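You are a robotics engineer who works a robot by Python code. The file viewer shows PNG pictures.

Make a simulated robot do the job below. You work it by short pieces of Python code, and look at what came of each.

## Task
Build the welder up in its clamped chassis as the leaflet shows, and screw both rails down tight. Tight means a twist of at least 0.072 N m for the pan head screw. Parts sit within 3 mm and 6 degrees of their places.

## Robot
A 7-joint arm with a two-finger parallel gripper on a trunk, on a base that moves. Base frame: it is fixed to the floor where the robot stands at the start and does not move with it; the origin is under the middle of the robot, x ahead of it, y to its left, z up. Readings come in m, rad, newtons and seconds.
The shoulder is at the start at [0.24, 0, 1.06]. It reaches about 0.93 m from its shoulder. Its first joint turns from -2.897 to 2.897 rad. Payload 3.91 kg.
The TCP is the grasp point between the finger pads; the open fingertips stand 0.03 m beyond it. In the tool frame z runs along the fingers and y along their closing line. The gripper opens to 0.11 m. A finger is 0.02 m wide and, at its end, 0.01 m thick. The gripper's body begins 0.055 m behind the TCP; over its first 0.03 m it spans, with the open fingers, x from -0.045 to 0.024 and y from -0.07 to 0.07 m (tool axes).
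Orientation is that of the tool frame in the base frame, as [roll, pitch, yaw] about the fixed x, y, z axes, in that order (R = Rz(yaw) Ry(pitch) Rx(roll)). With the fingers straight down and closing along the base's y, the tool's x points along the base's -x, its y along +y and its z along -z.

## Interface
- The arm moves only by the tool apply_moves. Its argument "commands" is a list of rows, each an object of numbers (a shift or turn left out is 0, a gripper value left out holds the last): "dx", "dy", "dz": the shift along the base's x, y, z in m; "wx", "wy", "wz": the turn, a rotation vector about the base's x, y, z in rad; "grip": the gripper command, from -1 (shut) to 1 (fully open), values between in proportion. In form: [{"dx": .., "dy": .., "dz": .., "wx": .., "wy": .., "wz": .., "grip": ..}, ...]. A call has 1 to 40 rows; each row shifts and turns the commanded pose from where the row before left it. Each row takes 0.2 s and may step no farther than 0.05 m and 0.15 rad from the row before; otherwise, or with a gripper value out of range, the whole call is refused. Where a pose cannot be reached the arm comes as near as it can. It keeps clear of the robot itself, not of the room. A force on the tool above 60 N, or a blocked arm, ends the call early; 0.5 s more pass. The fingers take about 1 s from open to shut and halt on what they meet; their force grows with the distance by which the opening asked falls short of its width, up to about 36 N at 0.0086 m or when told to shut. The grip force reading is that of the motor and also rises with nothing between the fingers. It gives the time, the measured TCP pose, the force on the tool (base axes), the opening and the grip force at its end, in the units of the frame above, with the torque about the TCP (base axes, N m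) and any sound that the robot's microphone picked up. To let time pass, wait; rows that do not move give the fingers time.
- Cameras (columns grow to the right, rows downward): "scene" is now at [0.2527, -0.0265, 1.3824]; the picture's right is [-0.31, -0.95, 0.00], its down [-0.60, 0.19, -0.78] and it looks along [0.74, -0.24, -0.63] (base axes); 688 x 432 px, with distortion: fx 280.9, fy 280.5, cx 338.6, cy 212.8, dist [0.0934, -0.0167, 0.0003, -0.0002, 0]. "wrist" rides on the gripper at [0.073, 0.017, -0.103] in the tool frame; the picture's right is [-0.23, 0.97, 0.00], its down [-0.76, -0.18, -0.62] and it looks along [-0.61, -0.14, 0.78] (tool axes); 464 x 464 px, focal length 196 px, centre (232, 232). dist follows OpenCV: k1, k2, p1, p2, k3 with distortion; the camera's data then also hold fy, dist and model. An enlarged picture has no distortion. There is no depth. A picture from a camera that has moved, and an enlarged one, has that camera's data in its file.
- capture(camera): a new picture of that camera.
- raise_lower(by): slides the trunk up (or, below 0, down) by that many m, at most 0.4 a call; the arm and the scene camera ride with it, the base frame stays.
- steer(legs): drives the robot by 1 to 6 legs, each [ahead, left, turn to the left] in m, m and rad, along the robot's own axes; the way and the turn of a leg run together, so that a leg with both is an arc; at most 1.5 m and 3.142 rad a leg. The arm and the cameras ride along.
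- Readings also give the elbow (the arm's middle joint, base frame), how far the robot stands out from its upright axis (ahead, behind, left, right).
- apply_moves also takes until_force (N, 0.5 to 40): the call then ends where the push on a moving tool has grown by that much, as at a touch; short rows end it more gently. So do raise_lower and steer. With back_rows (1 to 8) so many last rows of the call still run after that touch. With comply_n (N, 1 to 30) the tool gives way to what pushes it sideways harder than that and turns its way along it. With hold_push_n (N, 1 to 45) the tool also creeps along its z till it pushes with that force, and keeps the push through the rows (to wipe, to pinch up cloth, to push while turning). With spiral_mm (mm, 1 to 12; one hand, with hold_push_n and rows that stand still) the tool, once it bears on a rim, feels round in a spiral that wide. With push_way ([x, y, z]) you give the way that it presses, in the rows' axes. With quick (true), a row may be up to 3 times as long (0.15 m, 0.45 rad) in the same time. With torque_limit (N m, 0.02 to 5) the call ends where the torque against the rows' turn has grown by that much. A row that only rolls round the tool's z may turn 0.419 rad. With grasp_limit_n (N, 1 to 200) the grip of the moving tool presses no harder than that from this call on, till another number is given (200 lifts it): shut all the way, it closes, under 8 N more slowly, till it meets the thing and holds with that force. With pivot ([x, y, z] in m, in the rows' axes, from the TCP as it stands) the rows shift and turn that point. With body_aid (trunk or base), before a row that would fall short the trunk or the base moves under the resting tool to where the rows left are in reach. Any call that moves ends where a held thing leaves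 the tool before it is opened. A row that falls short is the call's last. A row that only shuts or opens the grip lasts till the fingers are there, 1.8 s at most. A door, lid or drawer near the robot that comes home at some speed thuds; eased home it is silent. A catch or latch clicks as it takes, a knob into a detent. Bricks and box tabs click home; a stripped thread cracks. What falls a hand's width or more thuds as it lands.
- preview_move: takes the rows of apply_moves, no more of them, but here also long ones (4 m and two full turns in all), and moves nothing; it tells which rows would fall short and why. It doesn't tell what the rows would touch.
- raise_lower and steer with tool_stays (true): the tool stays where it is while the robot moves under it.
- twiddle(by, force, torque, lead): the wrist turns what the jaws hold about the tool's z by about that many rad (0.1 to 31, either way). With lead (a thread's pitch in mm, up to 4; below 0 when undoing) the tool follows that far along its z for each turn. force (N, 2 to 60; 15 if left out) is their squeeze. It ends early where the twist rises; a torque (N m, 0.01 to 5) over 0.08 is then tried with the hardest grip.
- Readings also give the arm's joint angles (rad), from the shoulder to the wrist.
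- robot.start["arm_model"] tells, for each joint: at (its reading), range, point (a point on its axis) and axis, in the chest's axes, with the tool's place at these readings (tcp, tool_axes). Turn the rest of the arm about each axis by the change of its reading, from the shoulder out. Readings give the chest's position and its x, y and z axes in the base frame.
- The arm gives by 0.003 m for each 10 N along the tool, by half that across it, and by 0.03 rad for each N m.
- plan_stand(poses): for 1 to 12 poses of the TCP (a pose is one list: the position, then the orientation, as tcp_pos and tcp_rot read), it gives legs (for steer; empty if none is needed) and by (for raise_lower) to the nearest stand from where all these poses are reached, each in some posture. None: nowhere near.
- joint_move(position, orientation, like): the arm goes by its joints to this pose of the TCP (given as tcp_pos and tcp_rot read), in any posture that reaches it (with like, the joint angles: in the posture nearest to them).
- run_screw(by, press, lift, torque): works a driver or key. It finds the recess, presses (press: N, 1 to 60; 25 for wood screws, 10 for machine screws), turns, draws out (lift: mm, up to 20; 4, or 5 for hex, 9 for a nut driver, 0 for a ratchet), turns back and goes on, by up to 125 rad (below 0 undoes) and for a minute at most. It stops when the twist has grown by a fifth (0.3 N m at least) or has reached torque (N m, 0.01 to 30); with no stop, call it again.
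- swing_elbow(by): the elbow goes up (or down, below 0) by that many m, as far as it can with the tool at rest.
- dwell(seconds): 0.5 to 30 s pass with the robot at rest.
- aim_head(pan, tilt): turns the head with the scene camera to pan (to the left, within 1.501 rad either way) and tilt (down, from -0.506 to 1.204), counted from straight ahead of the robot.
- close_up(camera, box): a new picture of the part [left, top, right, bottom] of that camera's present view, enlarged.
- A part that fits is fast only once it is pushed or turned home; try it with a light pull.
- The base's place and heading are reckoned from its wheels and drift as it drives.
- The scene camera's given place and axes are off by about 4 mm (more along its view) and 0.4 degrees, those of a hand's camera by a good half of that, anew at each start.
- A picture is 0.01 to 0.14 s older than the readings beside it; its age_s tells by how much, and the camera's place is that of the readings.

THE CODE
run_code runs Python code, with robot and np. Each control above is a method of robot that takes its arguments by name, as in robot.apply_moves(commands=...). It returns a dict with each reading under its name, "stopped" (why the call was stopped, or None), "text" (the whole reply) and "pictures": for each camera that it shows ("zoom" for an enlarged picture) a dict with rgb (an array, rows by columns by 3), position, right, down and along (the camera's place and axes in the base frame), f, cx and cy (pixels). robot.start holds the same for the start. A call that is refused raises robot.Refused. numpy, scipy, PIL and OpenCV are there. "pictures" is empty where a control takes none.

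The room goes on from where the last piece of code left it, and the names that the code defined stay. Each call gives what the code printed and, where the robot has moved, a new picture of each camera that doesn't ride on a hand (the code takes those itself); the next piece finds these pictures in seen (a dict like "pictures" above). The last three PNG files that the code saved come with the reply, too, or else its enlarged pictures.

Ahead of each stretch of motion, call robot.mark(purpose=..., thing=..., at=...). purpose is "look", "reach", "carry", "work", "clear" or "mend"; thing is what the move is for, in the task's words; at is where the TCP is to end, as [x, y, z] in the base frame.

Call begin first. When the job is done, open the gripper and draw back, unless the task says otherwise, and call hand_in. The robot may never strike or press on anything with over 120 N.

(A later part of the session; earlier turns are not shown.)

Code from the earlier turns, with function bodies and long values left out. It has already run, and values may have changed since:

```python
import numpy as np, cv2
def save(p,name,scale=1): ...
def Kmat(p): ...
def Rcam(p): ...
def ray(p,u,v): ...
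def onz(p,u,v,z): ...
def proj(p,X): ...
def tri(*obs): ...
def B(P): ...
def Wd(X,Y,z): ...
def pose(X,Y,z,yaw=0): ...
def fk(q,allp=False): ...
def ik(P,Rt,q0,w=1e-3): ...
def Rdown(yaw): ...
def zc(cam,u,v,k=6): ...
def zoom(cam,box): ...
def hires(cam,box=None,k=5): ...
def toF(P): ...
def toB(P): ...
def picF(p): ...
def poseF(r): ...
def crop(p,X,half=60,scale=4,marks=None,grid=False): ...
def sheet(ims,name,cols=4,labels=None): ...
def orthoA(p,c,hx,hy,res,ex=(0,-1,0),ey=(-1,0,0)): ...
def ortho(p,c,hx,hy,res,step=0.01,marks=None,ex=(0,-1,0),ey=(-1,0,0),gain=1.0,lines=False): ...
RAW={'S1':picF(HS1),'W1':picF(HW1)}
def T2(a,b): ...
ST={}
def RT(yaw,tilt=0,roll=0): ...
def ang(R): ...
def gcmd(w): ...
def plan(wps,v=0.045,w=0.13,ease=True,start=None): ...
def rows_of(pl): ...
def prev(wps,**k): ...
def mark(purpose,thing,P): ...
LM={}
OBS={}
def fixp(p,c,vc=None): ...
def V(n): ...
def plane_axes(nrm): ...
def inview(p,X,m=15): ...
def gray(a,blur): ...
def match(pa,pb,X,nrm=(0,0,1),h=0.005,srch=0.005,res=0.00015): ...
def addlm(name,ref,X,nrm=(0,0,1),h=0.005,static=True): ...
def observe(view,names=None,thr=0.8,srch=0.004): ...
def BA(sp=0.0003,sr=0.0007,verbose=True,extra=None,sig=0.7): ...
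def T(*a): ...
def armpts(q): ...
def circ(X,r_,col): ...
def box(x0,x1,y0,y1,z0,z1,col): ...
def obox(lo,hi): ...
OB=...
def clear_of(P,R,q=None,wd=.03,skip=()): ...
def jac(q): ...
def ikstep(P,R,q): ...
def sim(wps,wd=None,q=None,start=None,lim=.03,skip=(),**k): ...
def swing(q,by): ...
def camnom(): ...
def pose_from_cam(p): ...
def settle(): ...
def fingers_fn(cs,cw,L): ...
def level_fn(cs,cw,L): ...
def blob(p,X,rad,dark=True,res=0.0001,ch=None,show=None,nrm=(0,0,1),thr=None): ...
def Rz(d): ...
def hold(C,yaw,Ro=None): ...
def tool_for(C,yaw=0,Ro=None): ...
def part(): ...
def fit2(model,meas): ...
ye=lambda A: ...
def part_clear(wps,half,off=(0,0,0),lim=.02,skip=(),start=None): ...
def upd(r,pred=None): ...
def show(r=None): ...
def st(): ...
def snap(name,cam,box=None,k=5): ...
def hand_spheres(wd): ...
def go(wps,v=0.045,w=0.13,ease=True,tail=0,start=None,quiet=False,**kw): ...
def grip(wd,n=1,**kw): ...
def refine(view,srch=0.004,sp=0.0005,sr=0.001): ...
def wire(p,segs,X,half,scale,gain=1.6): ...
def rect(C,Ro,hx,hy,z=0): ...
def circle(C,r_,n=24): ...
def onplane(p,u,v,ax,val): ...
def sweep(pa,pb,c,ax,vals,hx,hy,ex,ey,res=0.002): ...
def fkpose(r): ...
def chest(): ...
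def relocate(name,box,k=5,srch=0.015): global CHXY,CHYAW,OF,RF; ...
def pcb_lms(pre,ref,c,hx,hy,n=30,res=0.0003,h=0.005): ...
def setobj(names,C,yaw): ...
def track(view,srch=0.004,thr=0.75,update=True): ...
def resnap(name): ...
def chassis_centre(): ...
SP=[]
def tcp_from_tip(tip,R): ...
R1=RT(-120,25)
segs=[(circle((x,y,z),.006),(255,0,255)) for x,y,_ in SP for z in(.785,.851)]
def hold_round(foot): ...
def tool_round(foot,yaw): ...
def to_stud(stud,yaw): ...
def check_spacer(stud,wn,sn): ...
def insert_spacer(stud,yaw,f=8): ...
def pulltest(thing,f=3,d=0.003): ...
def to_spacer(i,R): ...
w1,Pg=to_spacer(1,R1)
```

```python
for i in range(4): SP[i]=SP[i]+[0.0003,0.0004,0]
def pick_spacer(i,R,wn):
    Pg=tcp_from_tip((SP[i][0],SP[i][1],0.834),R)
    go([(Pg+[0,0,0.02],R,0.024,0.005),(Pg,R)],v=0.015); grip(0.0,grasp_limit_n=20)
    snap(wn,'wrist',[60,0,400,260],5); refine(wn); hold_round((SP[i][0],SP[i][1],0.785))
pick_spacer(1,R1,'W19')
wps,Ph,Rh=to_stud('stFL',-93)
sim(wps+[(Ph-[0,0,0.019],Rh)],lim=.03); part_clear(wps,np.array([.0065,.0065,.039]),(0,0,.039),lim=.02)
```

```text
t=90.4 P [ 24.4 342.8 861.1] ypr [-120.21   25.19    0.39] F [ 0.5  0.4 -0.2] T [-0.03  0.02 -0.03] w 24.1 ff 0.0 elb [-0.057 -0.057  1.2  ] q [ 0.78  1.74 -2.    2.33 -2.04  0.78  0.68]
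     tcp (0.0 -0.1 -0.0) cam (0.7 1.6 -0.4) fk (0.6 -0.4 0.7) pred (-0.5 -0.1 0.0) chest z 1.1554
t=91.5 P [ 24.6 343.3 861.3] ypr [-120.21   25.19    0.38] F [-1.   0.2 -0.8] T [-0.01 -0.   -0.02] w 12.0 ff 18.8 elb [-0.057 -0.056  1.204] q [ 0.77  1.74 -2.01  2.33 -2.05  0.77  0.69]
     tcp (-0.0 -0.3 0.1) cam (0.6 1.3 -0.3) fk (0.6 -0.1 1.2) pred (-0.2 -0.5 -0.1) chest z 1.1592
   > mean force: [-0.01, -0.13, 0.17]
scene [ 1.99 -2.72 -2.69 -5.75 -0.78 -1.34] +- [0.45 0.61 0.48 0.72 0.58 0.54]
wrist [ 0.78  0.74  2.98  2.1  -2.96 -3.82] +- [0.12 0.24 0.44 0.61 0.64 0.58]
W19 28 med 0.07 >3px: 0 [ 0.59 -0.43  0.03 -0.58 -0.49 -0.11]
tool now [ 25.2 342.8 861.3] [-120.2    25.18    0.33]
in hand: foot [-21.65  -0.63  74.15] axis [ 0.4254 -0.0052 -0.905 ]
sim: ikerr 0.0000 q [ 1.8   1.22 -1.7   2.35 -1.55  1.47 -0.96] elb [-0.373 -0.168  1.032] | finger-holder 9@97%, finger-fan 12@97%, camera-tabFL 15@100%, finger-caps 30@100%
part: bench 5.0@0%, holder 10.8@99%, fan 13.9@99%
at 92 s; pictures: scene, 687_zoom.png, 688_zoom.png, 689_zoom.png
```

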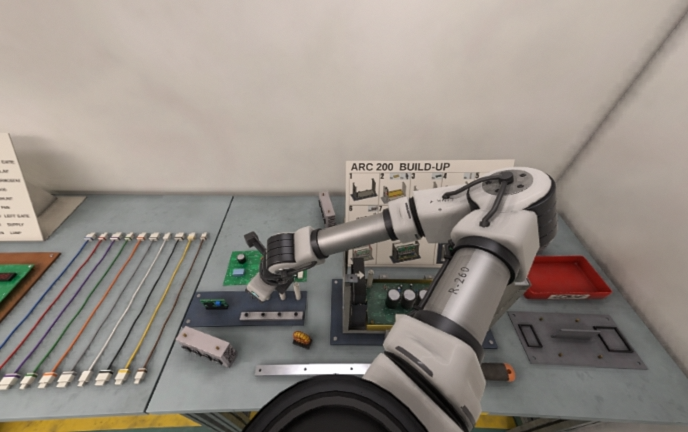

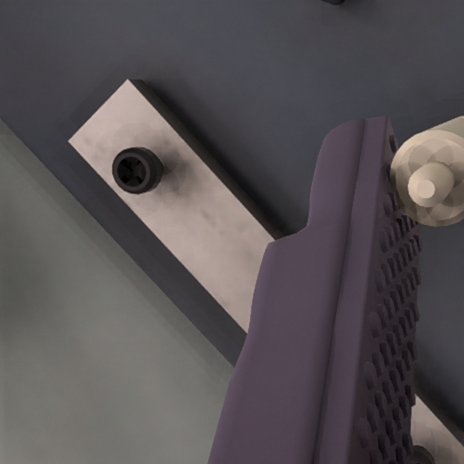

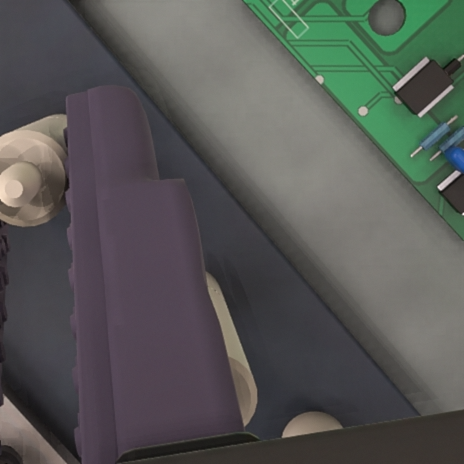

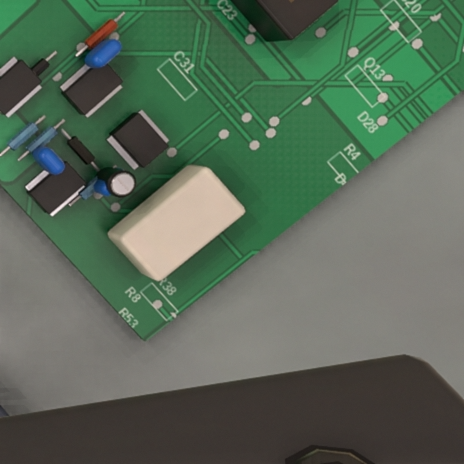

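```python
mark('carry','spacer',Ph-[0,0,0.019])
go(wps,v=0.04,tail=1); st()
check_spacer('stFL','W20','S22')
```

```text
t=96.3 P [-46.8  80.4 908.9] ypr [-92.92  25.36  -0.36] F [ 0.1  1.1 -0.1] T [-0.   -0.02  0.01] w 12.0 ff 18.9 elb [-0.369 -0.165  1.022] q [ 1.78  1.19 -1.62  2.36 -1.52  1.54 -0.92]
     tcp (0.9 0.7 0.7) cam (-0.2 0.1 -0.7) fk (0.8 -0.3 -0.1) pred (-0.3 -1.8 1.4) chest z 1.1555
     part [-45.69  92.59 832.63] rot [  0.4   -0.12 -93.08]
scene [ 1.98 -2.65 -2.75 -5.69 -0.78 -1.33] +- [0.44 0.59 0.47 0.71 0.57 0.53]
wrist [ 0.77  0.74  2.95  2.06 -2.92 -3.78] +- [0.12 0.24 0.43 0.6  0.63 0.57]
W20 4 med 0.25 >3px: 0 [ 0.52 -0.09  0.29 -0.08 -0.27 -0.23]
tool now [-46.2  80.3 909.2] [-92.93  25.36  -0.38]
     part [-45.14  92.49 832.92] rot [  0.41  -0.13 -93.09]
foot - stud [1.33 1.92 2.51]
at 96 s; pictures: scene, a.png
```

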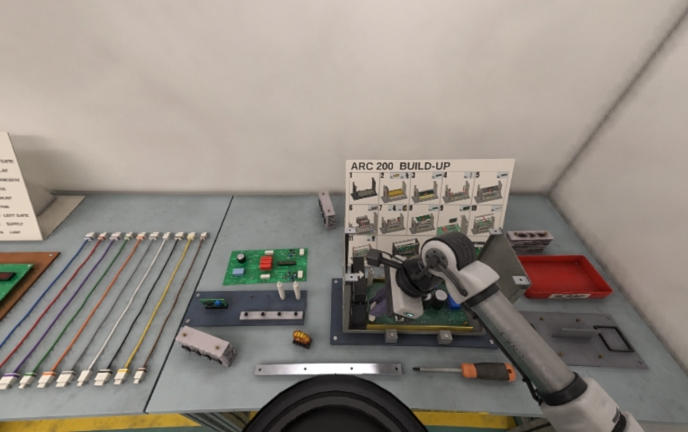

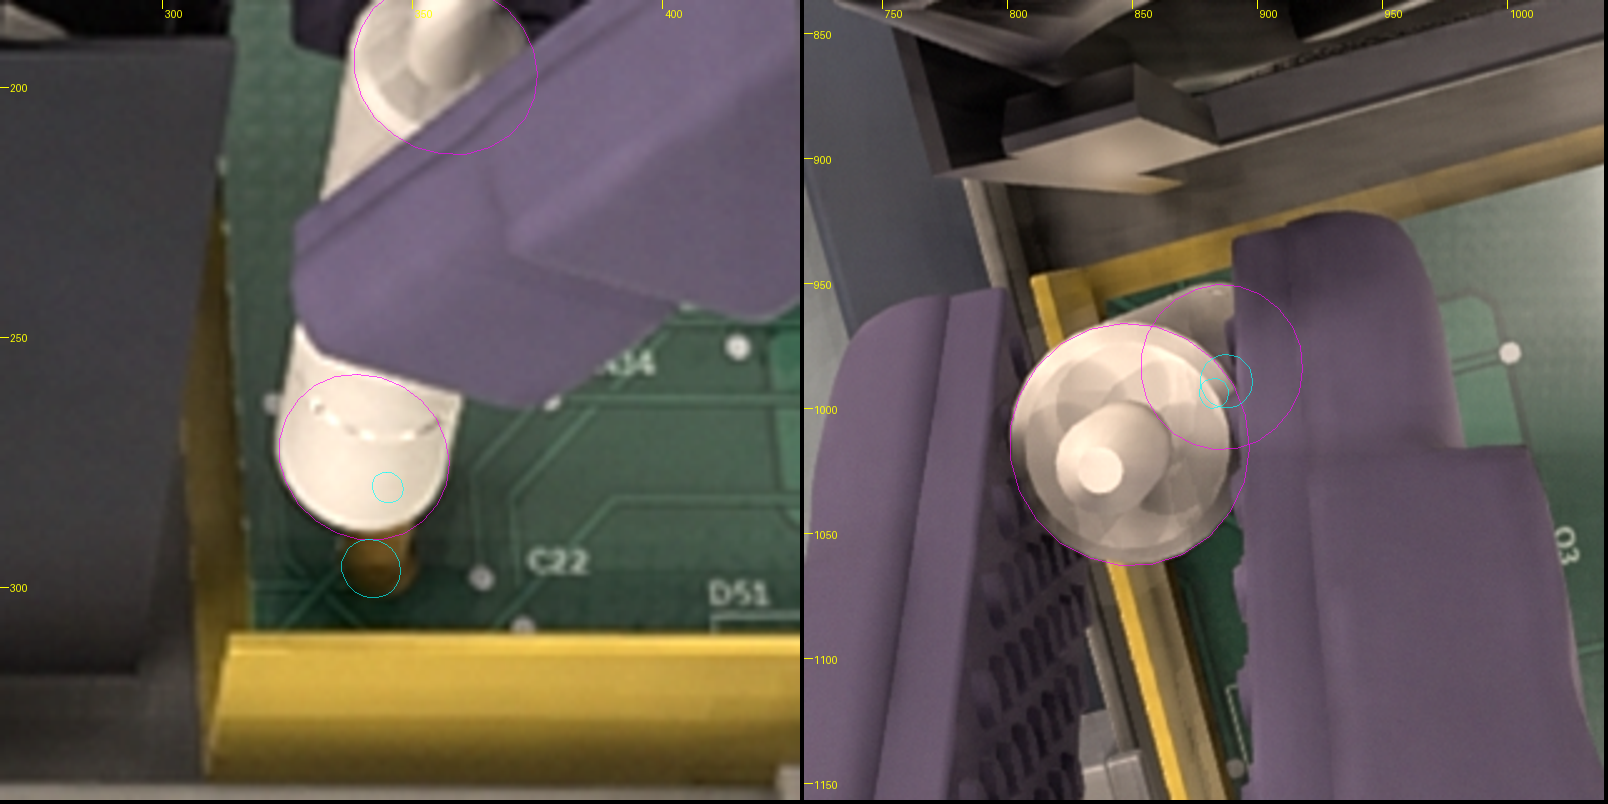

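```python
def trim(Pt,Rt,tol=0.0007,n=2):
    for i in range(n):
        if np.linalg.norm((ST['P']-Pt)[:2])<tol: break
        go([(Pt,Rt)],v=0.003,tail=1); st()
s=LM['stFL']['X']; trim(*tool_round((s[0],s[1],0.8335),-93))
r=insert_spacer('stFL',-93)
if 'snap' in r['text']: pulltest('spacer')
```

```text
t=97.3 P [-47.1  78.  911. ] ypr [-92.68  25.27   0.13] F [-0.2  0.4  1.2] T [0.03 0.02 0.02] w 12.0 ff 19.2 elb [-0.37  -0.166  1.024] q [ 1.78  1.2  -1.61  2.36 -1.5   1.55 -0.93]
     tcp (1.4 -0.8 0.7) cam (0.1 0.7 0.5) fk (-0.3 -0.9 -0.2) pred (-0.1 0.6 -1.2) chest z 1.1555
     part [-46.69  90.09 834.75] rot [ -0.02   0.17 -92.62]
t=100.1 P [-47.9  79.  891. ] ypr [-93.3   24.97  -0.2 ] F [ 3.7 -0.   1. ] T [ 0.03 -0.   -0.06] w 12.0 ff 19.1 elb [-0.376 -0.161  1.017] q [ 1.8   1.18 -1.67  2.36 -1.56  1.52 -0.94]
     tcp (0.0 0.0 0.4) cam (-0.2 -0.5 0.0) fk (0.4 -0.4 0.0) pred - chest z 1.1554
   > heard: snap
   > stopped in row 11: the force on the tool changed by as much as was asked; the commanded pose now lies on the row's line, as far along as the tool got
     part [-47.    90.67 814.66] rot [ -0.03  -0.31 -93.38]
t=101.0 P [-47.8  79.1 891.1] ypr [-93.31  24.94  -0.23] F [ 3.6 -0.8  0.6] T [ 0.03 -0.03 -0.03] w 12.0 ff 19.2 elb [-0.375 -0.162  1.019] q [ 1.8   1.18 -1.67  2.36 -1.56  1.52 -0.94]
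     tcp (0.0 0.0 0.3) cam (-0.3 -0.6 -0.1) fk (0.7 -0.2 0.1) pred - chest z 1.1555
   > stopped in row 2: the force on the tool changed by as much as was asked; the commanded pose now lies on the row's line, as far along as the tool got
   pull: rose 0.13 mm
at 101 s; pictures: scene
```

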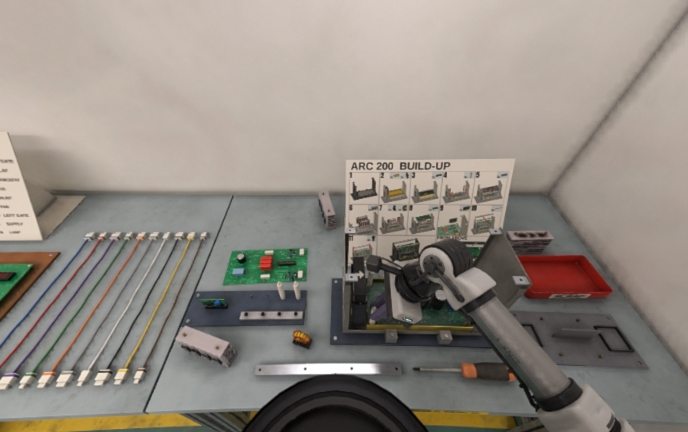

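```python
OB['spBL']=obox((.041,.084,.815),(.054,.097,.893)); OB['spFL']=obox((-.053,.084,.815),(-.040,.097,.893))
R2=RT(-90,-17); w1,Pg=to_spacer(2,R2)
q=sim(w1+[(Pg,R2)],wd=.028,lim=.04,skip=('spFL','holder','fan','caps'))
mark('clear','spacer',w1[1][0]); grip(0.028)
mark('reach','spacer',Pg); go(w1,tail=1)
W21=snap('W21','wrist',[60,0,400,260],5); refine('W21')
sim([(Pg,R2)],lim=.05)
segs=[(circle((x,y,z),.0065),(255,0,255)) for x,y,_ in SP[2:] for z in(.785,.851)]
wire(V('W21'),segs,(SP[2][0],SP[2][1],.83),250,2,1).save('a.png')
```

```text
sim: ikerr 0.0000 q [ 0.41  1.79 -1.99  2.05 -1.55  1.4   0.03] elb [0.005 0.059 1.22 ] | camera-tabFL 13@0%, camera-wallL 30@0%, camera-flFL 36@0%
t=101.5 P [-48.9  80.  891.2] ypr [-93.36  24.96  -0.2 ] F [-0.3  0.2 -1. ] T [0.02 0.01 0.01] w 28.1 ff 0.0 elb [-0.373 -0.163  1.015] q [ 1.8   1.18 -1.67  2.36 -1.56  1.52 -0.94]
     tcp (0.1 0.0 0.1) cam (-0.1 0.3 0.1) fk (0.3 -0.4 -0.1) pred (1.0 -0.9 -0.1) chest z 1.1555
   > mean force: [1.22, -1.29, 0.5]
t=105.4 P [ 29.9 322.5 904.6] ypr [-89.77 -17.08   0.4 ] F [-0.8  0.2  0.6] T [-0.05 -0.01  0.01] w 28.1 ff 0.0 elb [0.    0.046 1.217] q [ 0.46  1.77 -1.84  2.08 -1.51  1.54  0.  ]
     tcp (-1.4 -0.6 0.3) cam (0.4 1.0 -0.3) fk (0.0 -0.2 1.1) pred (0.4 -0.2 -1.9) chest z 1.1554
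scene [ 1.98 -2.69 -2.74 -5.61 -0.78 -1.36] +- [0.44 0.58 0.46 0.69 0.57 0.53]
wrist [ 0.79  0.77  2.86  1.98 -2.9  -3.81] +- [0.12 0.23 0.39 0.59 0.61 0.57]
W21 9 med 0.08 >3px: 0 [-0.41  0.21  0.08 -0.1   0.41 -0.11]
tool now [ 29.5 322.7 904.7] [-89.77 -17.08   0.43]
sim: ikerr 0.0000 q [ 0.44  1.71 -1.93  2.05 -1.6   1.49  0.03] elb [0.005 0.047 1.193] |
at 105 s; pictures: scene, a.png
```

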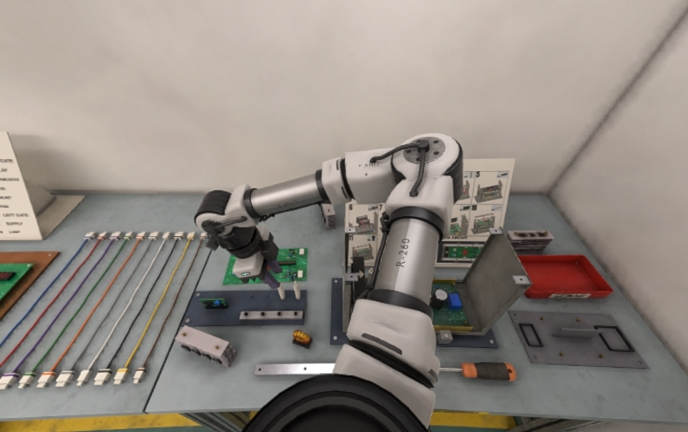

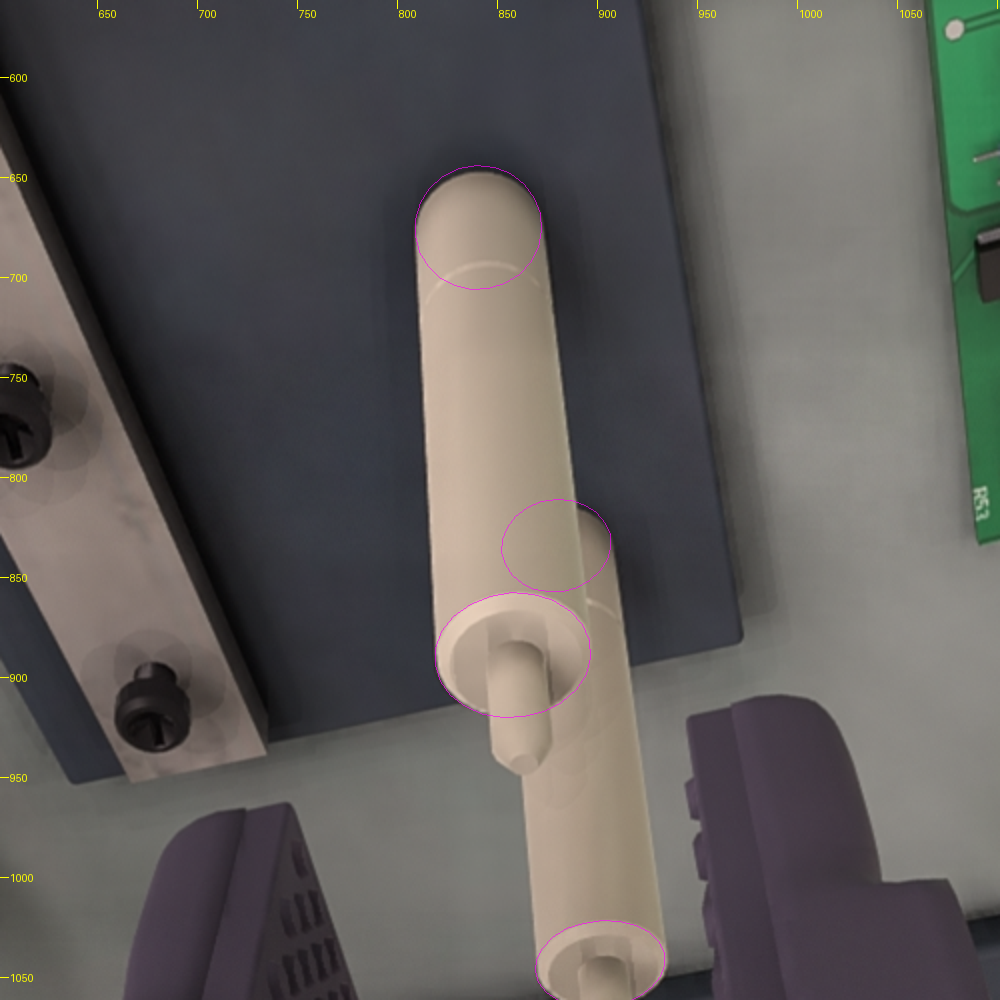

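```python
pick_spacer(2,R2,'W22')
wps,Ph,Rh=to_stud('stBR',-90)
wps[1]=(wps[1][0]+[0,0,0.005],)+wps[1][1:]
sim(wps+[(Ph-[0,0,0.019],Rh)],lim=.03); part_clear(wps,np.array([.0065,.0065,.039]),(0,0,.039),lim=.02)
save(RAW['W22'],'a.png',0.3)
```

```text
t=106.7 P [ 31.4 321.9 861.8] ypr [-89.94 -17.13  -0.07] F [0.3 0.7 0.2] T [ 0.03 -0.01  0.  ] w 24.3 ff 0.0 elb [0.004 0.048 1.192] q [ 0.44  1.71 -1.93  2.05 -1.6   1.49  0.02]
     tcp (0.4 -0.2 -0.2) cam (-0.2 -0.2 -0.3) fk (0.5 -0.1 0.7) pred (-1.1 0.3 0.9) chest z 1.1553
t=108.0 P [ 31.6 321.8 861.8] ypr [-89.96 -16.75  -0.01] F [ 0.3  0.4 -0.3] T [0.02 0.02 0.02] w 11.9 ff 18.8 elb [0.003 0.047 1.193] q [ 0.44  1.71 -1.93  2.05 -1.6   1.48  0.02]
     tcp (-0.1 -0.4 -0.1) cam (0.3 0.1 -0.3) fk (0.5 -0.3 1.0) pred (-0.2 0.2 0.1) chest z 1.1553
   > mean force: [-0.24, 0.19, 0.08]
scene [ 1.98 -2.58 -2.74 -5.52 -0.74 -1.36] +- [0.44 0.56 0.46 0.69 0.56 0.52]
wrist [ 0.79  0.76  2.92  1.96 -2.78 -3.79] +- [0.12 0.22 0.36 0.58 0.6  0.56]
W22 9 med 0.15 >3px: 0 [ 0.07 -0.1   0.22 -0.23 -0.01  0.87]
tool now [ 31.6 321.7 862. ] [-89.91 -16.76  -0.01]
in hand: foot [14.39 -1.37 76.07] axis [-0.2884  0.0002 -0.9575]
sim: ikerr 0.0000 q [ 1.53  1.51 -1.71  2.01 -1.94  1.61 -1.07] elb [-0.284 -0.189  1.129] | box-tabBR 11@97%, box-flBR 13@97%, flange-tabBR 21@97%, finger-flBR 22@97%, box-wallR 22@97%, finger-relay 28@100%
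part: bench 5.0@0%
at 108 s; pictures: scene, a.png
```

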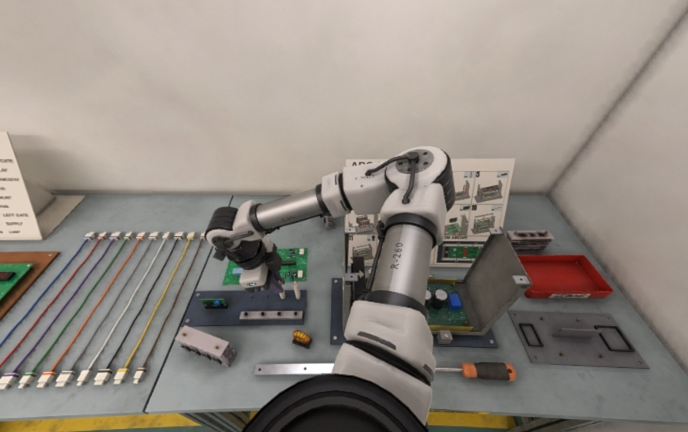

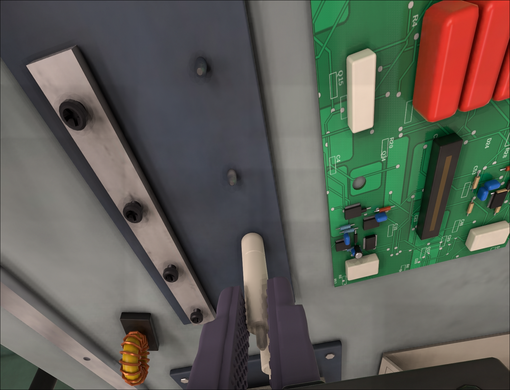

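```python
mark('carry','spacer',Ph-[0,0,0.019])
go(wps,v=0.04,tail=1); st()
check_spacer('stBR','W23','S23')
```

```text
t=113.5 P [  48.  -113.8  910.9] ypr [-89.88 -16.94   0.08] F [-0.1  0.1 -0.5] T [-0.02 -0.01  0.  ] w 11.9 ff 18.8 elb [-0.281 -0.19   1.176] q [ 1.52  1.64 -1.75  2.01 -1.85  1.52 -1.05]
     tcp (1.2 0.4 -0.1) cam (-0.1 -0.8 1.3) fk (0.5 -0.7 -0.1) pred (-0.4 3.0 0.1) chest z 1.1581
     part [  47.92 -122.2   833.93] rot [ -0.2   -0.08 -89.9 ]
scene [ 1.99 -2.59 -2.81 -5.55 -0.7  -1.25] +- [0.43 0.55 0.43 0.67 0.56 0.51]
wrist [ 0.8   0.79  2.89  2.03 -2.87 -3.7 ] +- [0.12 0.22 0.34 0.58 0.58 0.55]
W23 7 med 0.10 >3px: 0 [ 0.39  0.24  0.29  0.2  -0.27 -0.05]
tool now [  48.4 -113.6  911.2] [-89.89 -16.93   0.07]
     part [  48.33 -121.95  834.22] rot [ -0.18  -0.08 -89.91]
foot - stud [ 0.68 -3.01  3.63]
at 113 s; pictures: scene, a.png
```

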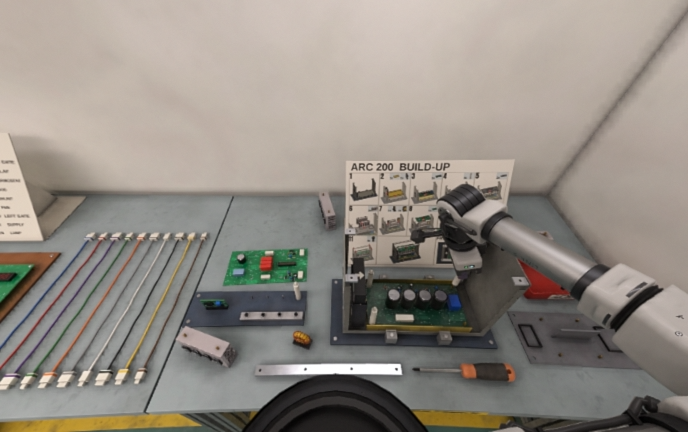

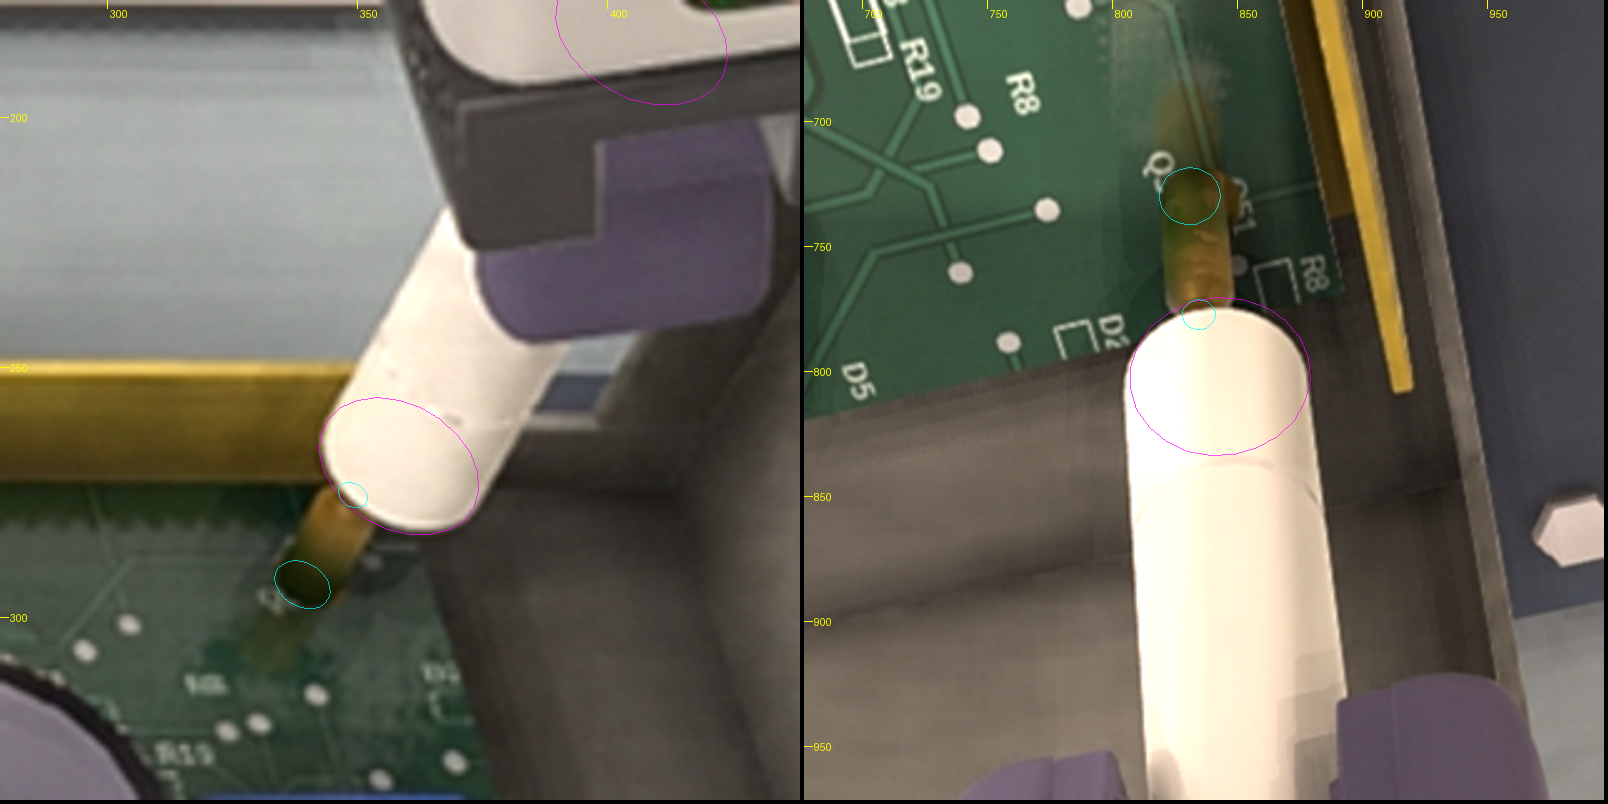

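```python
s=LM['stBR']['X']; trim(*tool_round((s[0]+0.0002,s[1],0.8335),-90))
r=insert_spacer('stBR',-90)
if 'snap' in r['text']: pulltest('spacer')
```

```text
t=114.3 P [  47.4 -110.1  910.2] ypr [-89.91 -16.83  -0.03] F [-0.9  0.  -0.3] T [ 0.01 -0.02  0.02] w 11.9 ff 18.6 elb [-0.281 -0.188  1.176] q [ 1.52  1.64 -1.75  2.02 -1.85  1.52 -1.04]
     tcp (0.4 0.1 0.7) cam (-0.4 0.0 -0.2) fk (-0.1 -0.4 -0.2) pred (0.4 -0.8 0.2) chest z 1.1581
     part [  47.43 -118.32  833.26] rot [ -0.04  -0.07 -89.91]
t=114.8 P [  47.9 -109.8  910.2] ypr [-90.43 -16.87  -0.02] F [ 0.6 -0.6 -0.2] T [ 0.03 -0.    0.  ] w 11.9 ff 18.9 elb [-0.281 -0.188  1.176] q [ 1.52  1.64 -1.75  2.02 -1.85  1.52 -1.03]
     tcp (0.1 -0.2 0.7) cam (0.6 0.8 -0.6) fk (-0.2 -0.2 -0.1) pred (-0.1 -1.0 0.3) chest z 1.1581
     part [  47.84 -118.11  833.21] rot [ -0.07  -0.1  -90.42]
t=117.7 P [  47.5 -110.6  891.4] ypr [-89.92 -16.86   0.03] F [0.4 0.1 0.7] T [-0.05  0.03  0.03] w 11.9 ff 19.0 elb [-0.276 -0.188  1.166] q [ 1.51  1.62 -1.79  2.01 -1.88  1.5  -1.04]
     tcp (0.0 -1.6 0.0) cam (-0.3 0.0 0.1) fk (0.4 -0.3 -0.3) pred - chest z 1.1580
   > heard: snap
   > stopped in row 11: the force on the tool changed by as much as was asked; the commanded pose now lies on the row's line, as far along as the tool got
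     part [  47.45 -118.9   814.42] rot [ -0.1   -0.05 -89.93]
t=118.9 P [  47.5 -111.2  891.4] ypr [-89.94 -16.78   0.05] F [-1.4  0.1 -0.4] T [-0.04 -0.   -0.01] w 11.9 ff 18.9 elb [-0.276 -0.188  1.166] q [ 1.51  1.62 -1.79  2.   -1.88  1.5  -1.04]
     tcp (0.0 -1.2 0.0) cam (-0.3 0.5 0.1) fk (0.5 -0.3 -0.3) pred - chest z 1.1581
   > stopped in row 3: the force on the tool changed by as much as was asked; the commanded pose now lies on the row's line, as far along as the tool got
   pull: rose 0.00 mm
at 119 s; pictures: scene
```

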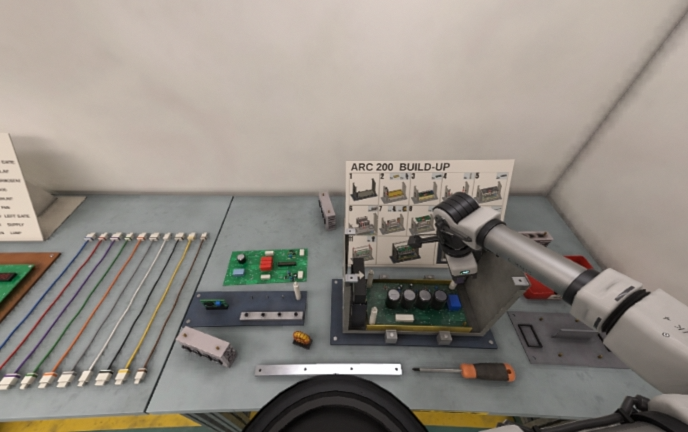

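```python
OB['spBR']=obox((.041,-.1255,.815),(.054,-.1125,.893))
w1,Pg=to_spacer(3,R2)
q=sim(w1+[(Pg,R2)],wd=.028,lim=.04,skip=('spBR','holder','fan','caps'))
mark('clear','spacer',w1[1][0]); grip(0.028)
mark('reach','spacer',Pg); go(w1,tail=1)
W24=snap('W24','wrist',[60,0,400,260],5); refine('W24')
sim([(Pg,R2)],lim=.05)
wire(V('W24'),segs,(SP[3][0],SP[3][1],.83),250,2,1).save('a.png')
```

```text
sim: ikerr 0.0000 q [ 0.53  1.76 -1.97  2.11 -1.61  1.43 -0.01] elb [-0.01   0.018  1.214] | box-flBR 13@0%, box-tabBR 13@7%, finger-flBR 21@0%, box-wallR 22@0%, finger-relay 23@0%, flange-tabBR 24@0%, finger-wallR 31@0%, finger-tabBR 32@20%, body-flBR 33@0%, body-tabBR 34@7%, flange-flBR 36@0%
t=119.7 P [  48.5 -110.8  891.6] ypr [-89.92 -16.8    0.07] F [0.8 0.1 0.7] T [-0.02  0.02  0.02] w 27.6 ff 0.1 elb [-0.276 -0.188  1.167] q [ 1.51  1.62 -1.79  2.   -1.88  1.5  -1.04]
     tcp (0.6 0.1 0.2) cam (0.0 -0.1 0.9) fk (0.3 0.2 -0.5) pred (-1.0 -0.4 -0.2) chest z 1.1581
   > mean force: [-0.79, 0.55, -0.34]
t=123.9 P [ 28.2 279.8 902.3] ypr [-90.01 -16.76  -0.14] F [-0.   1.1  0.9] T [-0.   -0.03  0.01] w 27.6 ff 0.0 elb [-0.02   0.002  1.222] q [ 0.59  1.77 -1.86  2.15 -1.57  1.52 -0.03]
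     tcp (-0.5 -0.1 0.5) cam (-0.8 0.1 -0.4) fk (0.8 -0.4 -1.4) pred (2.1 2.7 0.4) chest z 1.1571
scene [ 1.99 -2.59 -2.86 -5.52 -0.7  -1.25] +- [0.43 0.54 0.43 0.67 0.55 0.5 ]
wrist [ 0.8   0.82  2.87  2.04 -2.84 -3.75] +- [0.12 0.21 0.33 0.58 0.58 0.54]
W24 8 med 0.32 >3px: 0 [ 0.37 -0.01 -0.28  0.05 -0.18  0.46]
tool now [ 28.5 279.8 902. ] [-89.99 -16.76  -0.15]
sim: ikerr 0.0000 q [ 0.55  1.72 -1.94  2.11 -1.64  1.48 -0.02] elb [-0.011  0.011  1.197] |
at 124 s; pictures: scene, a.png
```

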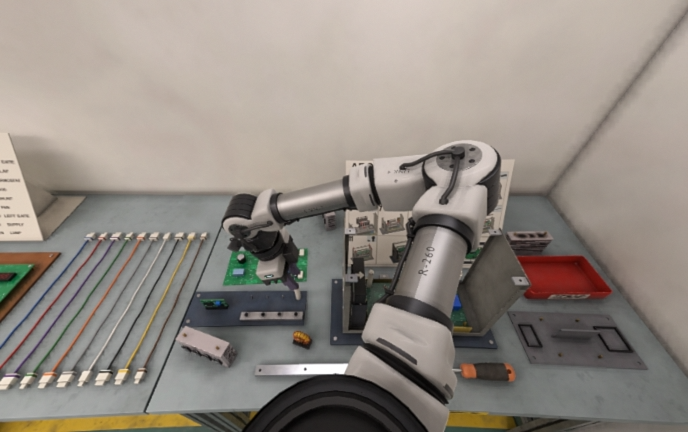

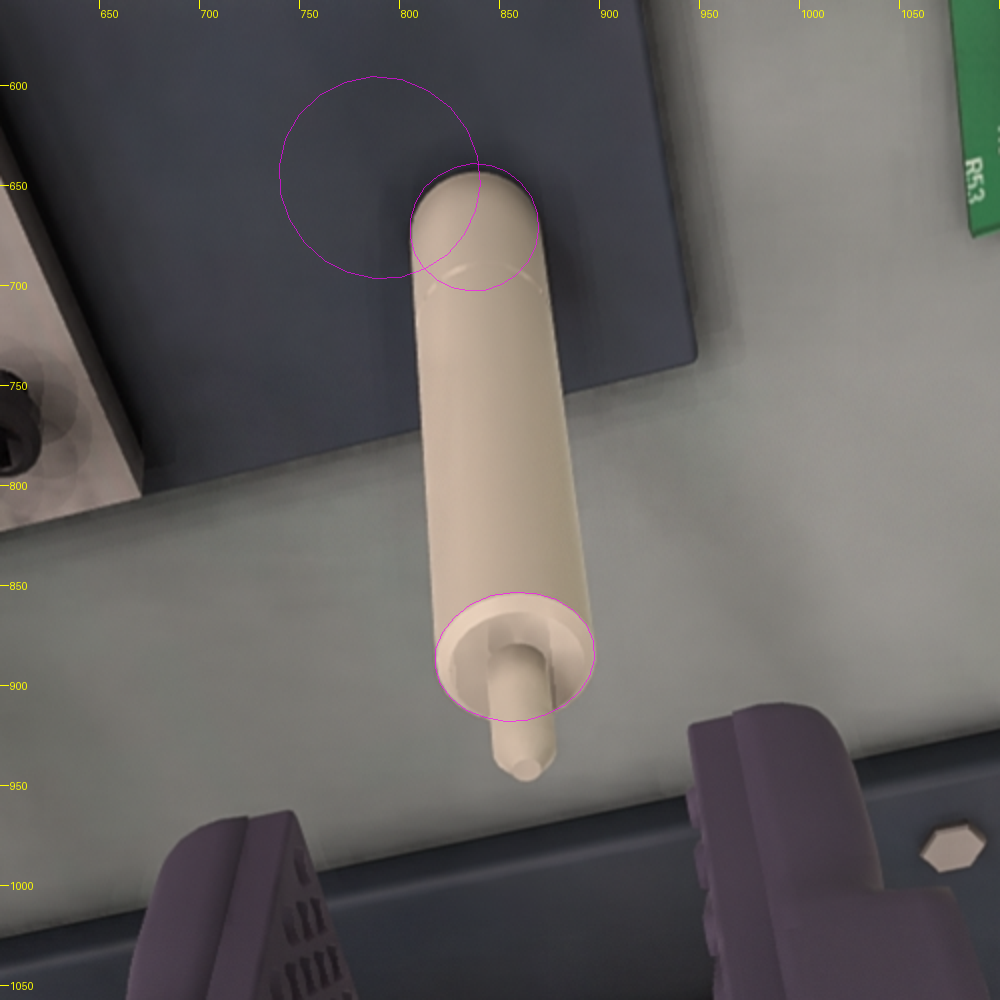

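```python
pick_spacer(3,R2,'W25')
wps,Ph,Rh=to_stud('stFR',-90)
wps[-2]=(wps[-2][0]+[0,0.002,0.003],)+wps[-2][1:]; wps[-1]=(Ph+[0,0.001,0],Rh)
sim(wps+[(Ph-[0,0,0.019],Rh)],lim=.03); part_clear(wps,np.array([.0065,.0065,.039]),(0,0,.039),lim=.02)
mark('carry','spacer',Ph-[0,0,0.019])
go(wps,v=0.04,tail=1); st()
check_spacer('stFR','W26','S24')
```

```text
t=125.2 P [ 30.4 284.4 864.4] ypr [-89.94 -17.26  -0.07] F [ 0.3 -0.3  0.1] T [0.01 0.   0.01] w 23.7 ff 0.0 elb [-0.008  0.017  1.196] q [ 0.54  1.72 -1.94  2.11 -1.64  1.48 -0.01]
     tcp (0.2 -0.4 0.2) cam (0.1 0.4 0.7) fk (0.3 0.5 -1.0) pred (-0.1 -1.9 -1.7) chest z 1.1571
t=126.6 P [ 30.6 284.5 864.4] ypr [-89.95 -17.26  -0.08] F [ 0.4 -0.1  0.6] T [-0.02 -0.03 -0.01] w 11.8 ff 18.4 elb [-0.008  0.017  1.196] q [ 0.54  1.72 -1.94  2.11 -1.64  1.48 -0.01]
     tcp (-0.0 -0.5 0.1) cam (0.0 0.1 0.5) fk (0.5 0.6 -1.1) pred (-0.2 -0.1 -0.1) chest z 1.1571
   > mean force: [-0.03, 0.17, 0.06]
scene [ 2.06 -2.67 -2.88 -5.55 -0.71 -1.33] +- [0.43 0.54 0.43 0.66 0.55 0.5 ]
wrist [ 0.85  0.91  2.83  2.   -2.83 -3.81] +- [0.11 0.21 0.32 0.57 0.57 0.54]
W25 7 med 0.13 >3px: 0 [ 0.26  0.36  0.09 -0.02 -0.4  -0.25]
tool now [ 30.9 284.8 864.5] [-89.97 -17.26  -0.1 ]
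in hand: foot [12.97 -0.76 79.24] axis [-0.2968  0.0017 -0.9549]
sim: ikerr 0.0000 q [ 1.8   1.44 -1.71  2.28 -2.03  1.69 -1.09] elb [-0.38  -0.186  1.105] | box-tabFR 13@95%, box-flFR 16@100%, finger-flFR 25@100%, box-wallR 26@100%, flange-tabFR 26@97%, finger-caps 29@100%, finger-relay 29@100%
part: bench 5.0@0%
t=131.8 P [ -47.7 -106.2  914. ] ypr [-89.91 -17.11   0.04] F [ 0.1  0.  -0.5] T [ 0.   -0.01 -0.02] w 11.8 ff 18.7 elb [-0.372 -0.191  1.179] q [ 1.78  1.64 -1.76  2.29 -1.9   1.54 -1.02]
     tcp (0.4 0.4 0.2) cam (-0.4 0.3 -0.2) fk (-0.0 -0.0 0.1) pred (1.4 -1.0 -0.5) chest z 1.1613
     part [ -47.74 -117.16  834.43] rot [  0.09   0.15 -89.92]
scene [ 2.05 -2.74 -2.96 -5.61 -0.69 -1.31] +- [0.42 0.53 0.41 0.66 0.54 0.49]
wrist [ 0.86  0.93  2.78  2.01 -2.91 -3.79] +- [0.11 0.21 0.31 0.57 0.56 0.53]
W26 15 med 0.03 >3px: 0 [ 0.31  0.21 -0.25  0.21 -0.33 -0.41]
tool now [ -47.4 -106.   913.7] [-89.94 -17.1    0.02]
     part [ -47.41 -116.93  834.18] rot [  0.12   0.15 -89.95]
foot - stud [-1.15  2.44  3.84]
at 132 s; pictures: scene, a.png
```

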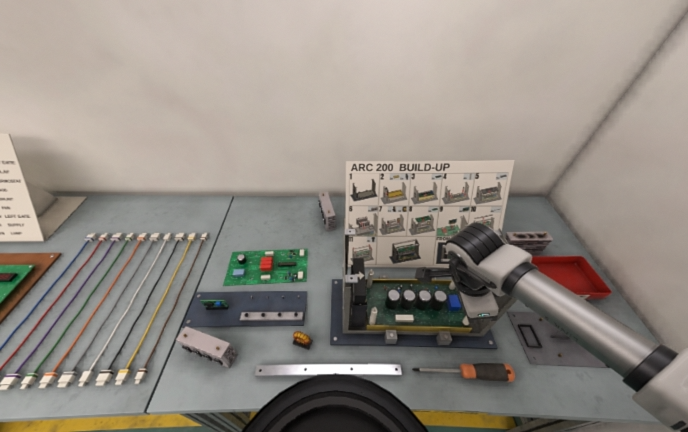

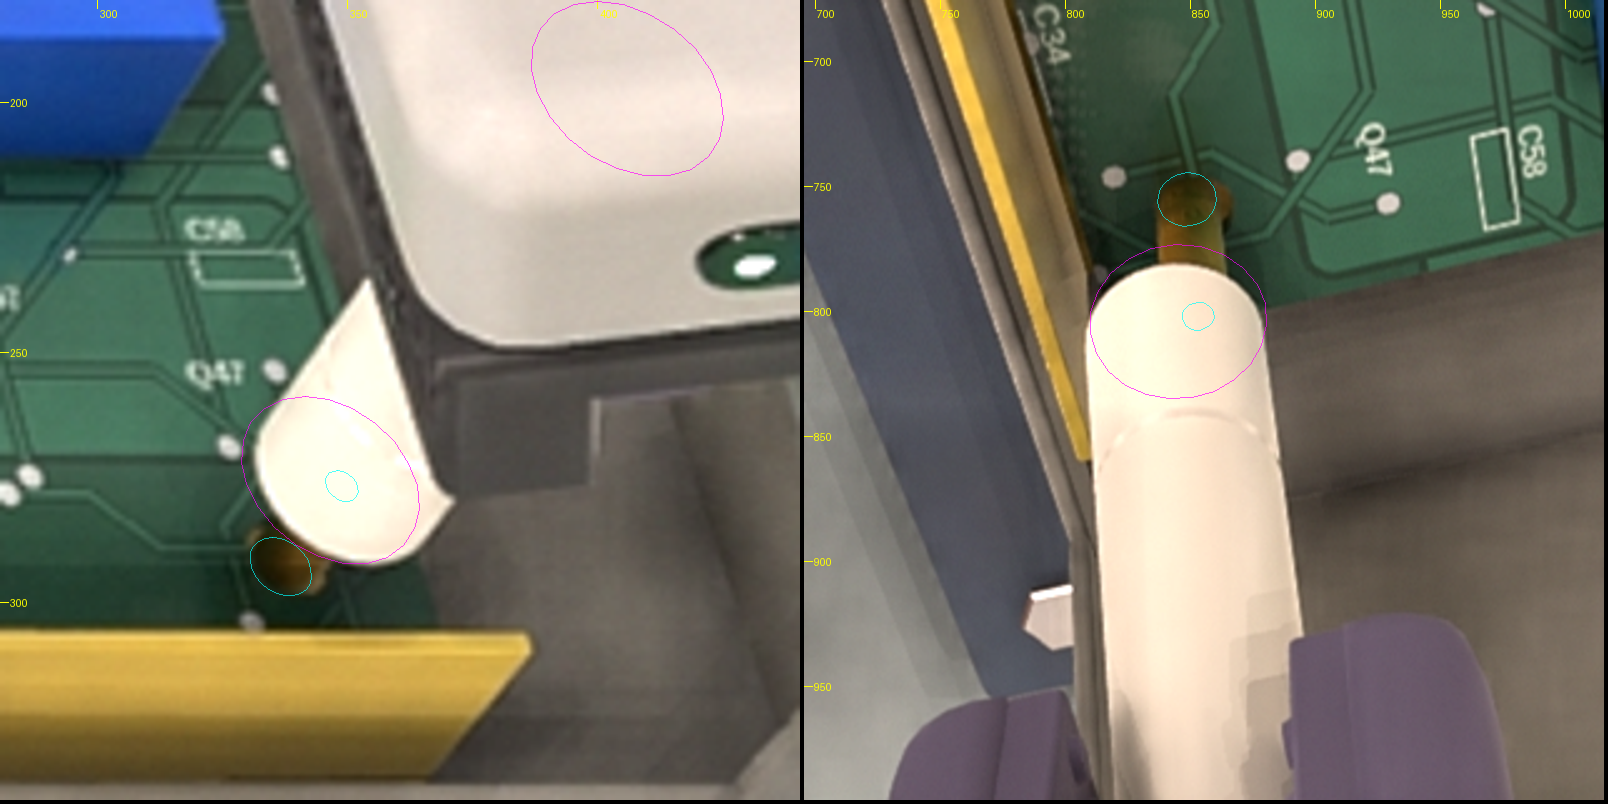

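```python
ST['oC']=ST['oC']+ST['R'].T@np.array([0,-0.0007,0])
s=LM['stFR']['X']; trim(*tool_round((s[0],s[1],0.8335),-90),tol=0.001,n=1)
r=insert_spacer('stFR',-90)
if 'snap' in r['text']: pulltest('spacer')
S25=snap('S25','scene',[500,270,650,380],6); observe('S25'); save(S25,'a.png',1.2)
```

```text
t=132.5 P [ -45.7 -109.   912.7] ypr [-90.01 -17.02   0.01] F [ 0.1 -0.6 -0.1] T [ 0.03 -0.01  0.  ] w 11.8 ff 18.4 elb [-0.371 -0.192  1.177] q [ 1.77  1.64 -1.76  2.28 -1.9   1.53 -1.03]
     tcp (0.5 0.4 -0.4) cam (-0.5 -1.5 -0.5) fk (0.8 -0.2 1.3) pred (-0.6 1.5 0.4) chest z 1.1613
     part [ -45.7  -120.51  833.09] rot [  0.18   0.2  -90.01]
t=135.6 P [ -46.9 -108.1  895.2] ypr [-90.05 -17.5   -0.16] F [-0.8 -0.   1.4] T [-0.02 -0.04 -0.04] w 11.8 ff 18.5 elb [-0.365 -0.188  1.168] q [ 1.76  1.62 -1.81  2.28 -1.95  1.52 -1.01]
     tcp (-0.3 0.1 0.4) cam (1.3 0.0 -0.6) fk (0.5 -0.0 0.2) pred - chest z 1.1612
   > heard: snap
   > stopped in row 12: the force on the tool changed by as much as was asked; the commanded pose now lies on the row's line, as far along as the tool got
     part [ -46.73 -120.23  815.77] rot [ -0.06  -0.3  -90.  ]
t=136.7 P [ -46.7 -107.9  895.6] ypr [-90.1  -17.59  -0.07] F [-1.1 -2.8  0. ] T [-0.04 -0.08 -0.03] w 11.8 ff 18.6 elb [-0.368 -0.192  1.171] q [ 1.76  1.62 -1.81  2.28 -1.95  1.52 -1.01]
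     tcp (-0.5 0.1 0.0) cam (1.2 0.0 -1.0) fk (0.5 -0.2 0.6) pred - chest z 1.1613
   > stopped in row 3: the force on the tool changed by as much as was asked; the commanded pose now lies on the row's line, as far along as the tool got
   pull: rose 0.36 mm
at 137 s; pictures: scene, a.png
```

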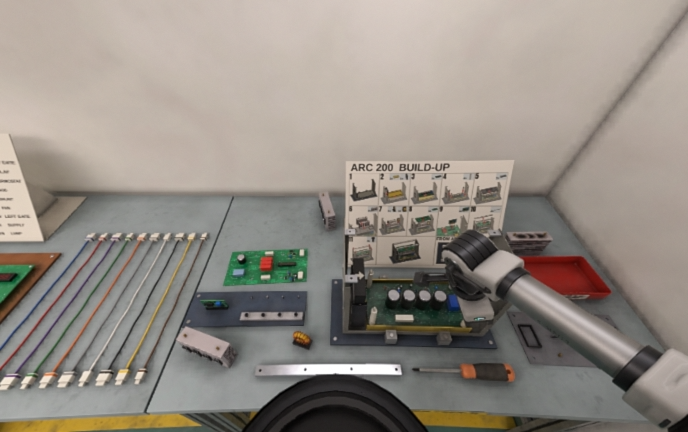

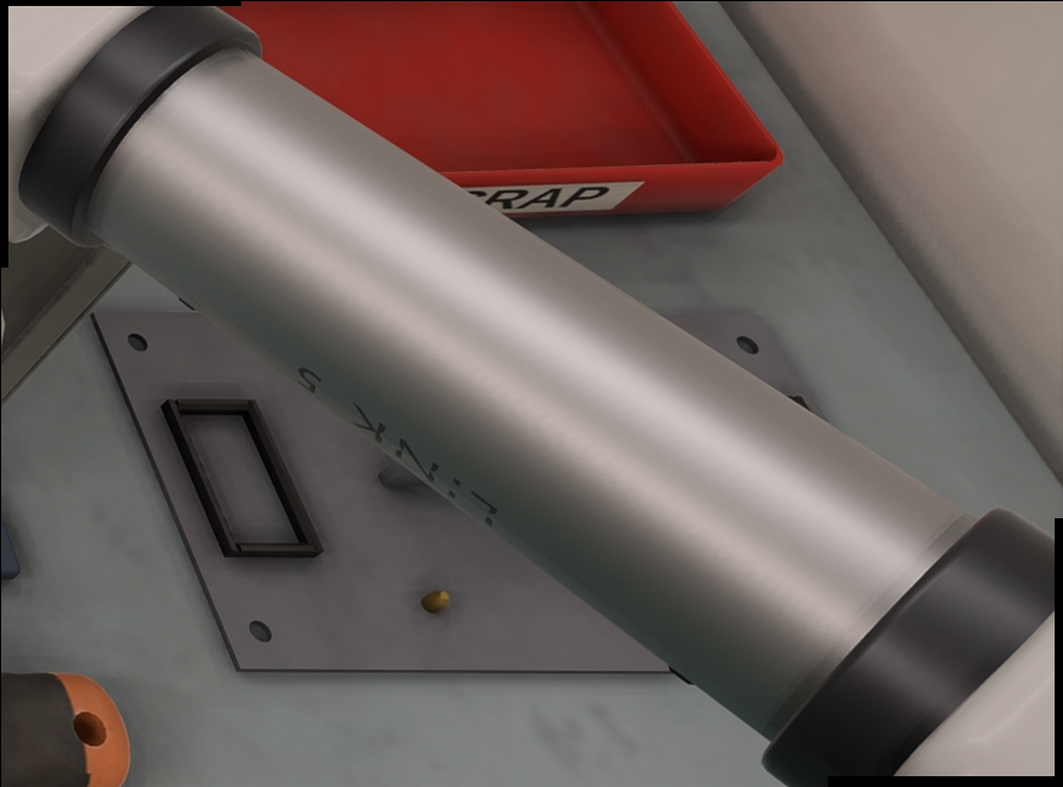

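```python
for n in('mFL','mBL','mBR'): print(n,LM[n]['X']*1e3,[k[0] for k in OBS if k[1]==n])
print('fin top L',T('S1',1084*2,465.5*2,'S2',1050*2,519.5*2,'W1',268*2,352*2)); print('fin top R',T('S1',1179*2,466*2,'S2',1135*2,520*2,'W1',195*2,376*2))
sheet([ortho(V(n),(-0.053,-0.366,0.7825),0.125,0.07,0.0003,gain=1.6) for n in('S2','W1')]+[ortho(V(n),(-0.053,-0.366,0.820),0.125,0.07,0.0003,gain=1.6) for n in('S2','W1')],'a.png',2)
z=zoom('scene',[455,168,500,200]); 
crop(V('S13'),proj(V('S13'),(0.235,-0.225,0.975)),110,5).save('b.png')
```

```text
mFL [ -99.1366 -261.8035  783.1447] ['S1', 'S2', 'W1', 'S25']
mBL [  -5.3194 -261.4255  783.1774] ['S1', 'S2', 'W10', 'S20', 'S24', 'S25']
mBR [  -5.3175 -472.8647  783.1456] ['S1', 'S2', 'W1', 'S13', 'S25']
fin top L (array([ -56.7, -313.3,  833.3]), array([2. , 3.2, 5.2]))
fin top R (array([ -54. , -396.2,  829.9]), array([0.3, 0.7, 0.6]))
at 137 s; pictures: a.png, b.png
```

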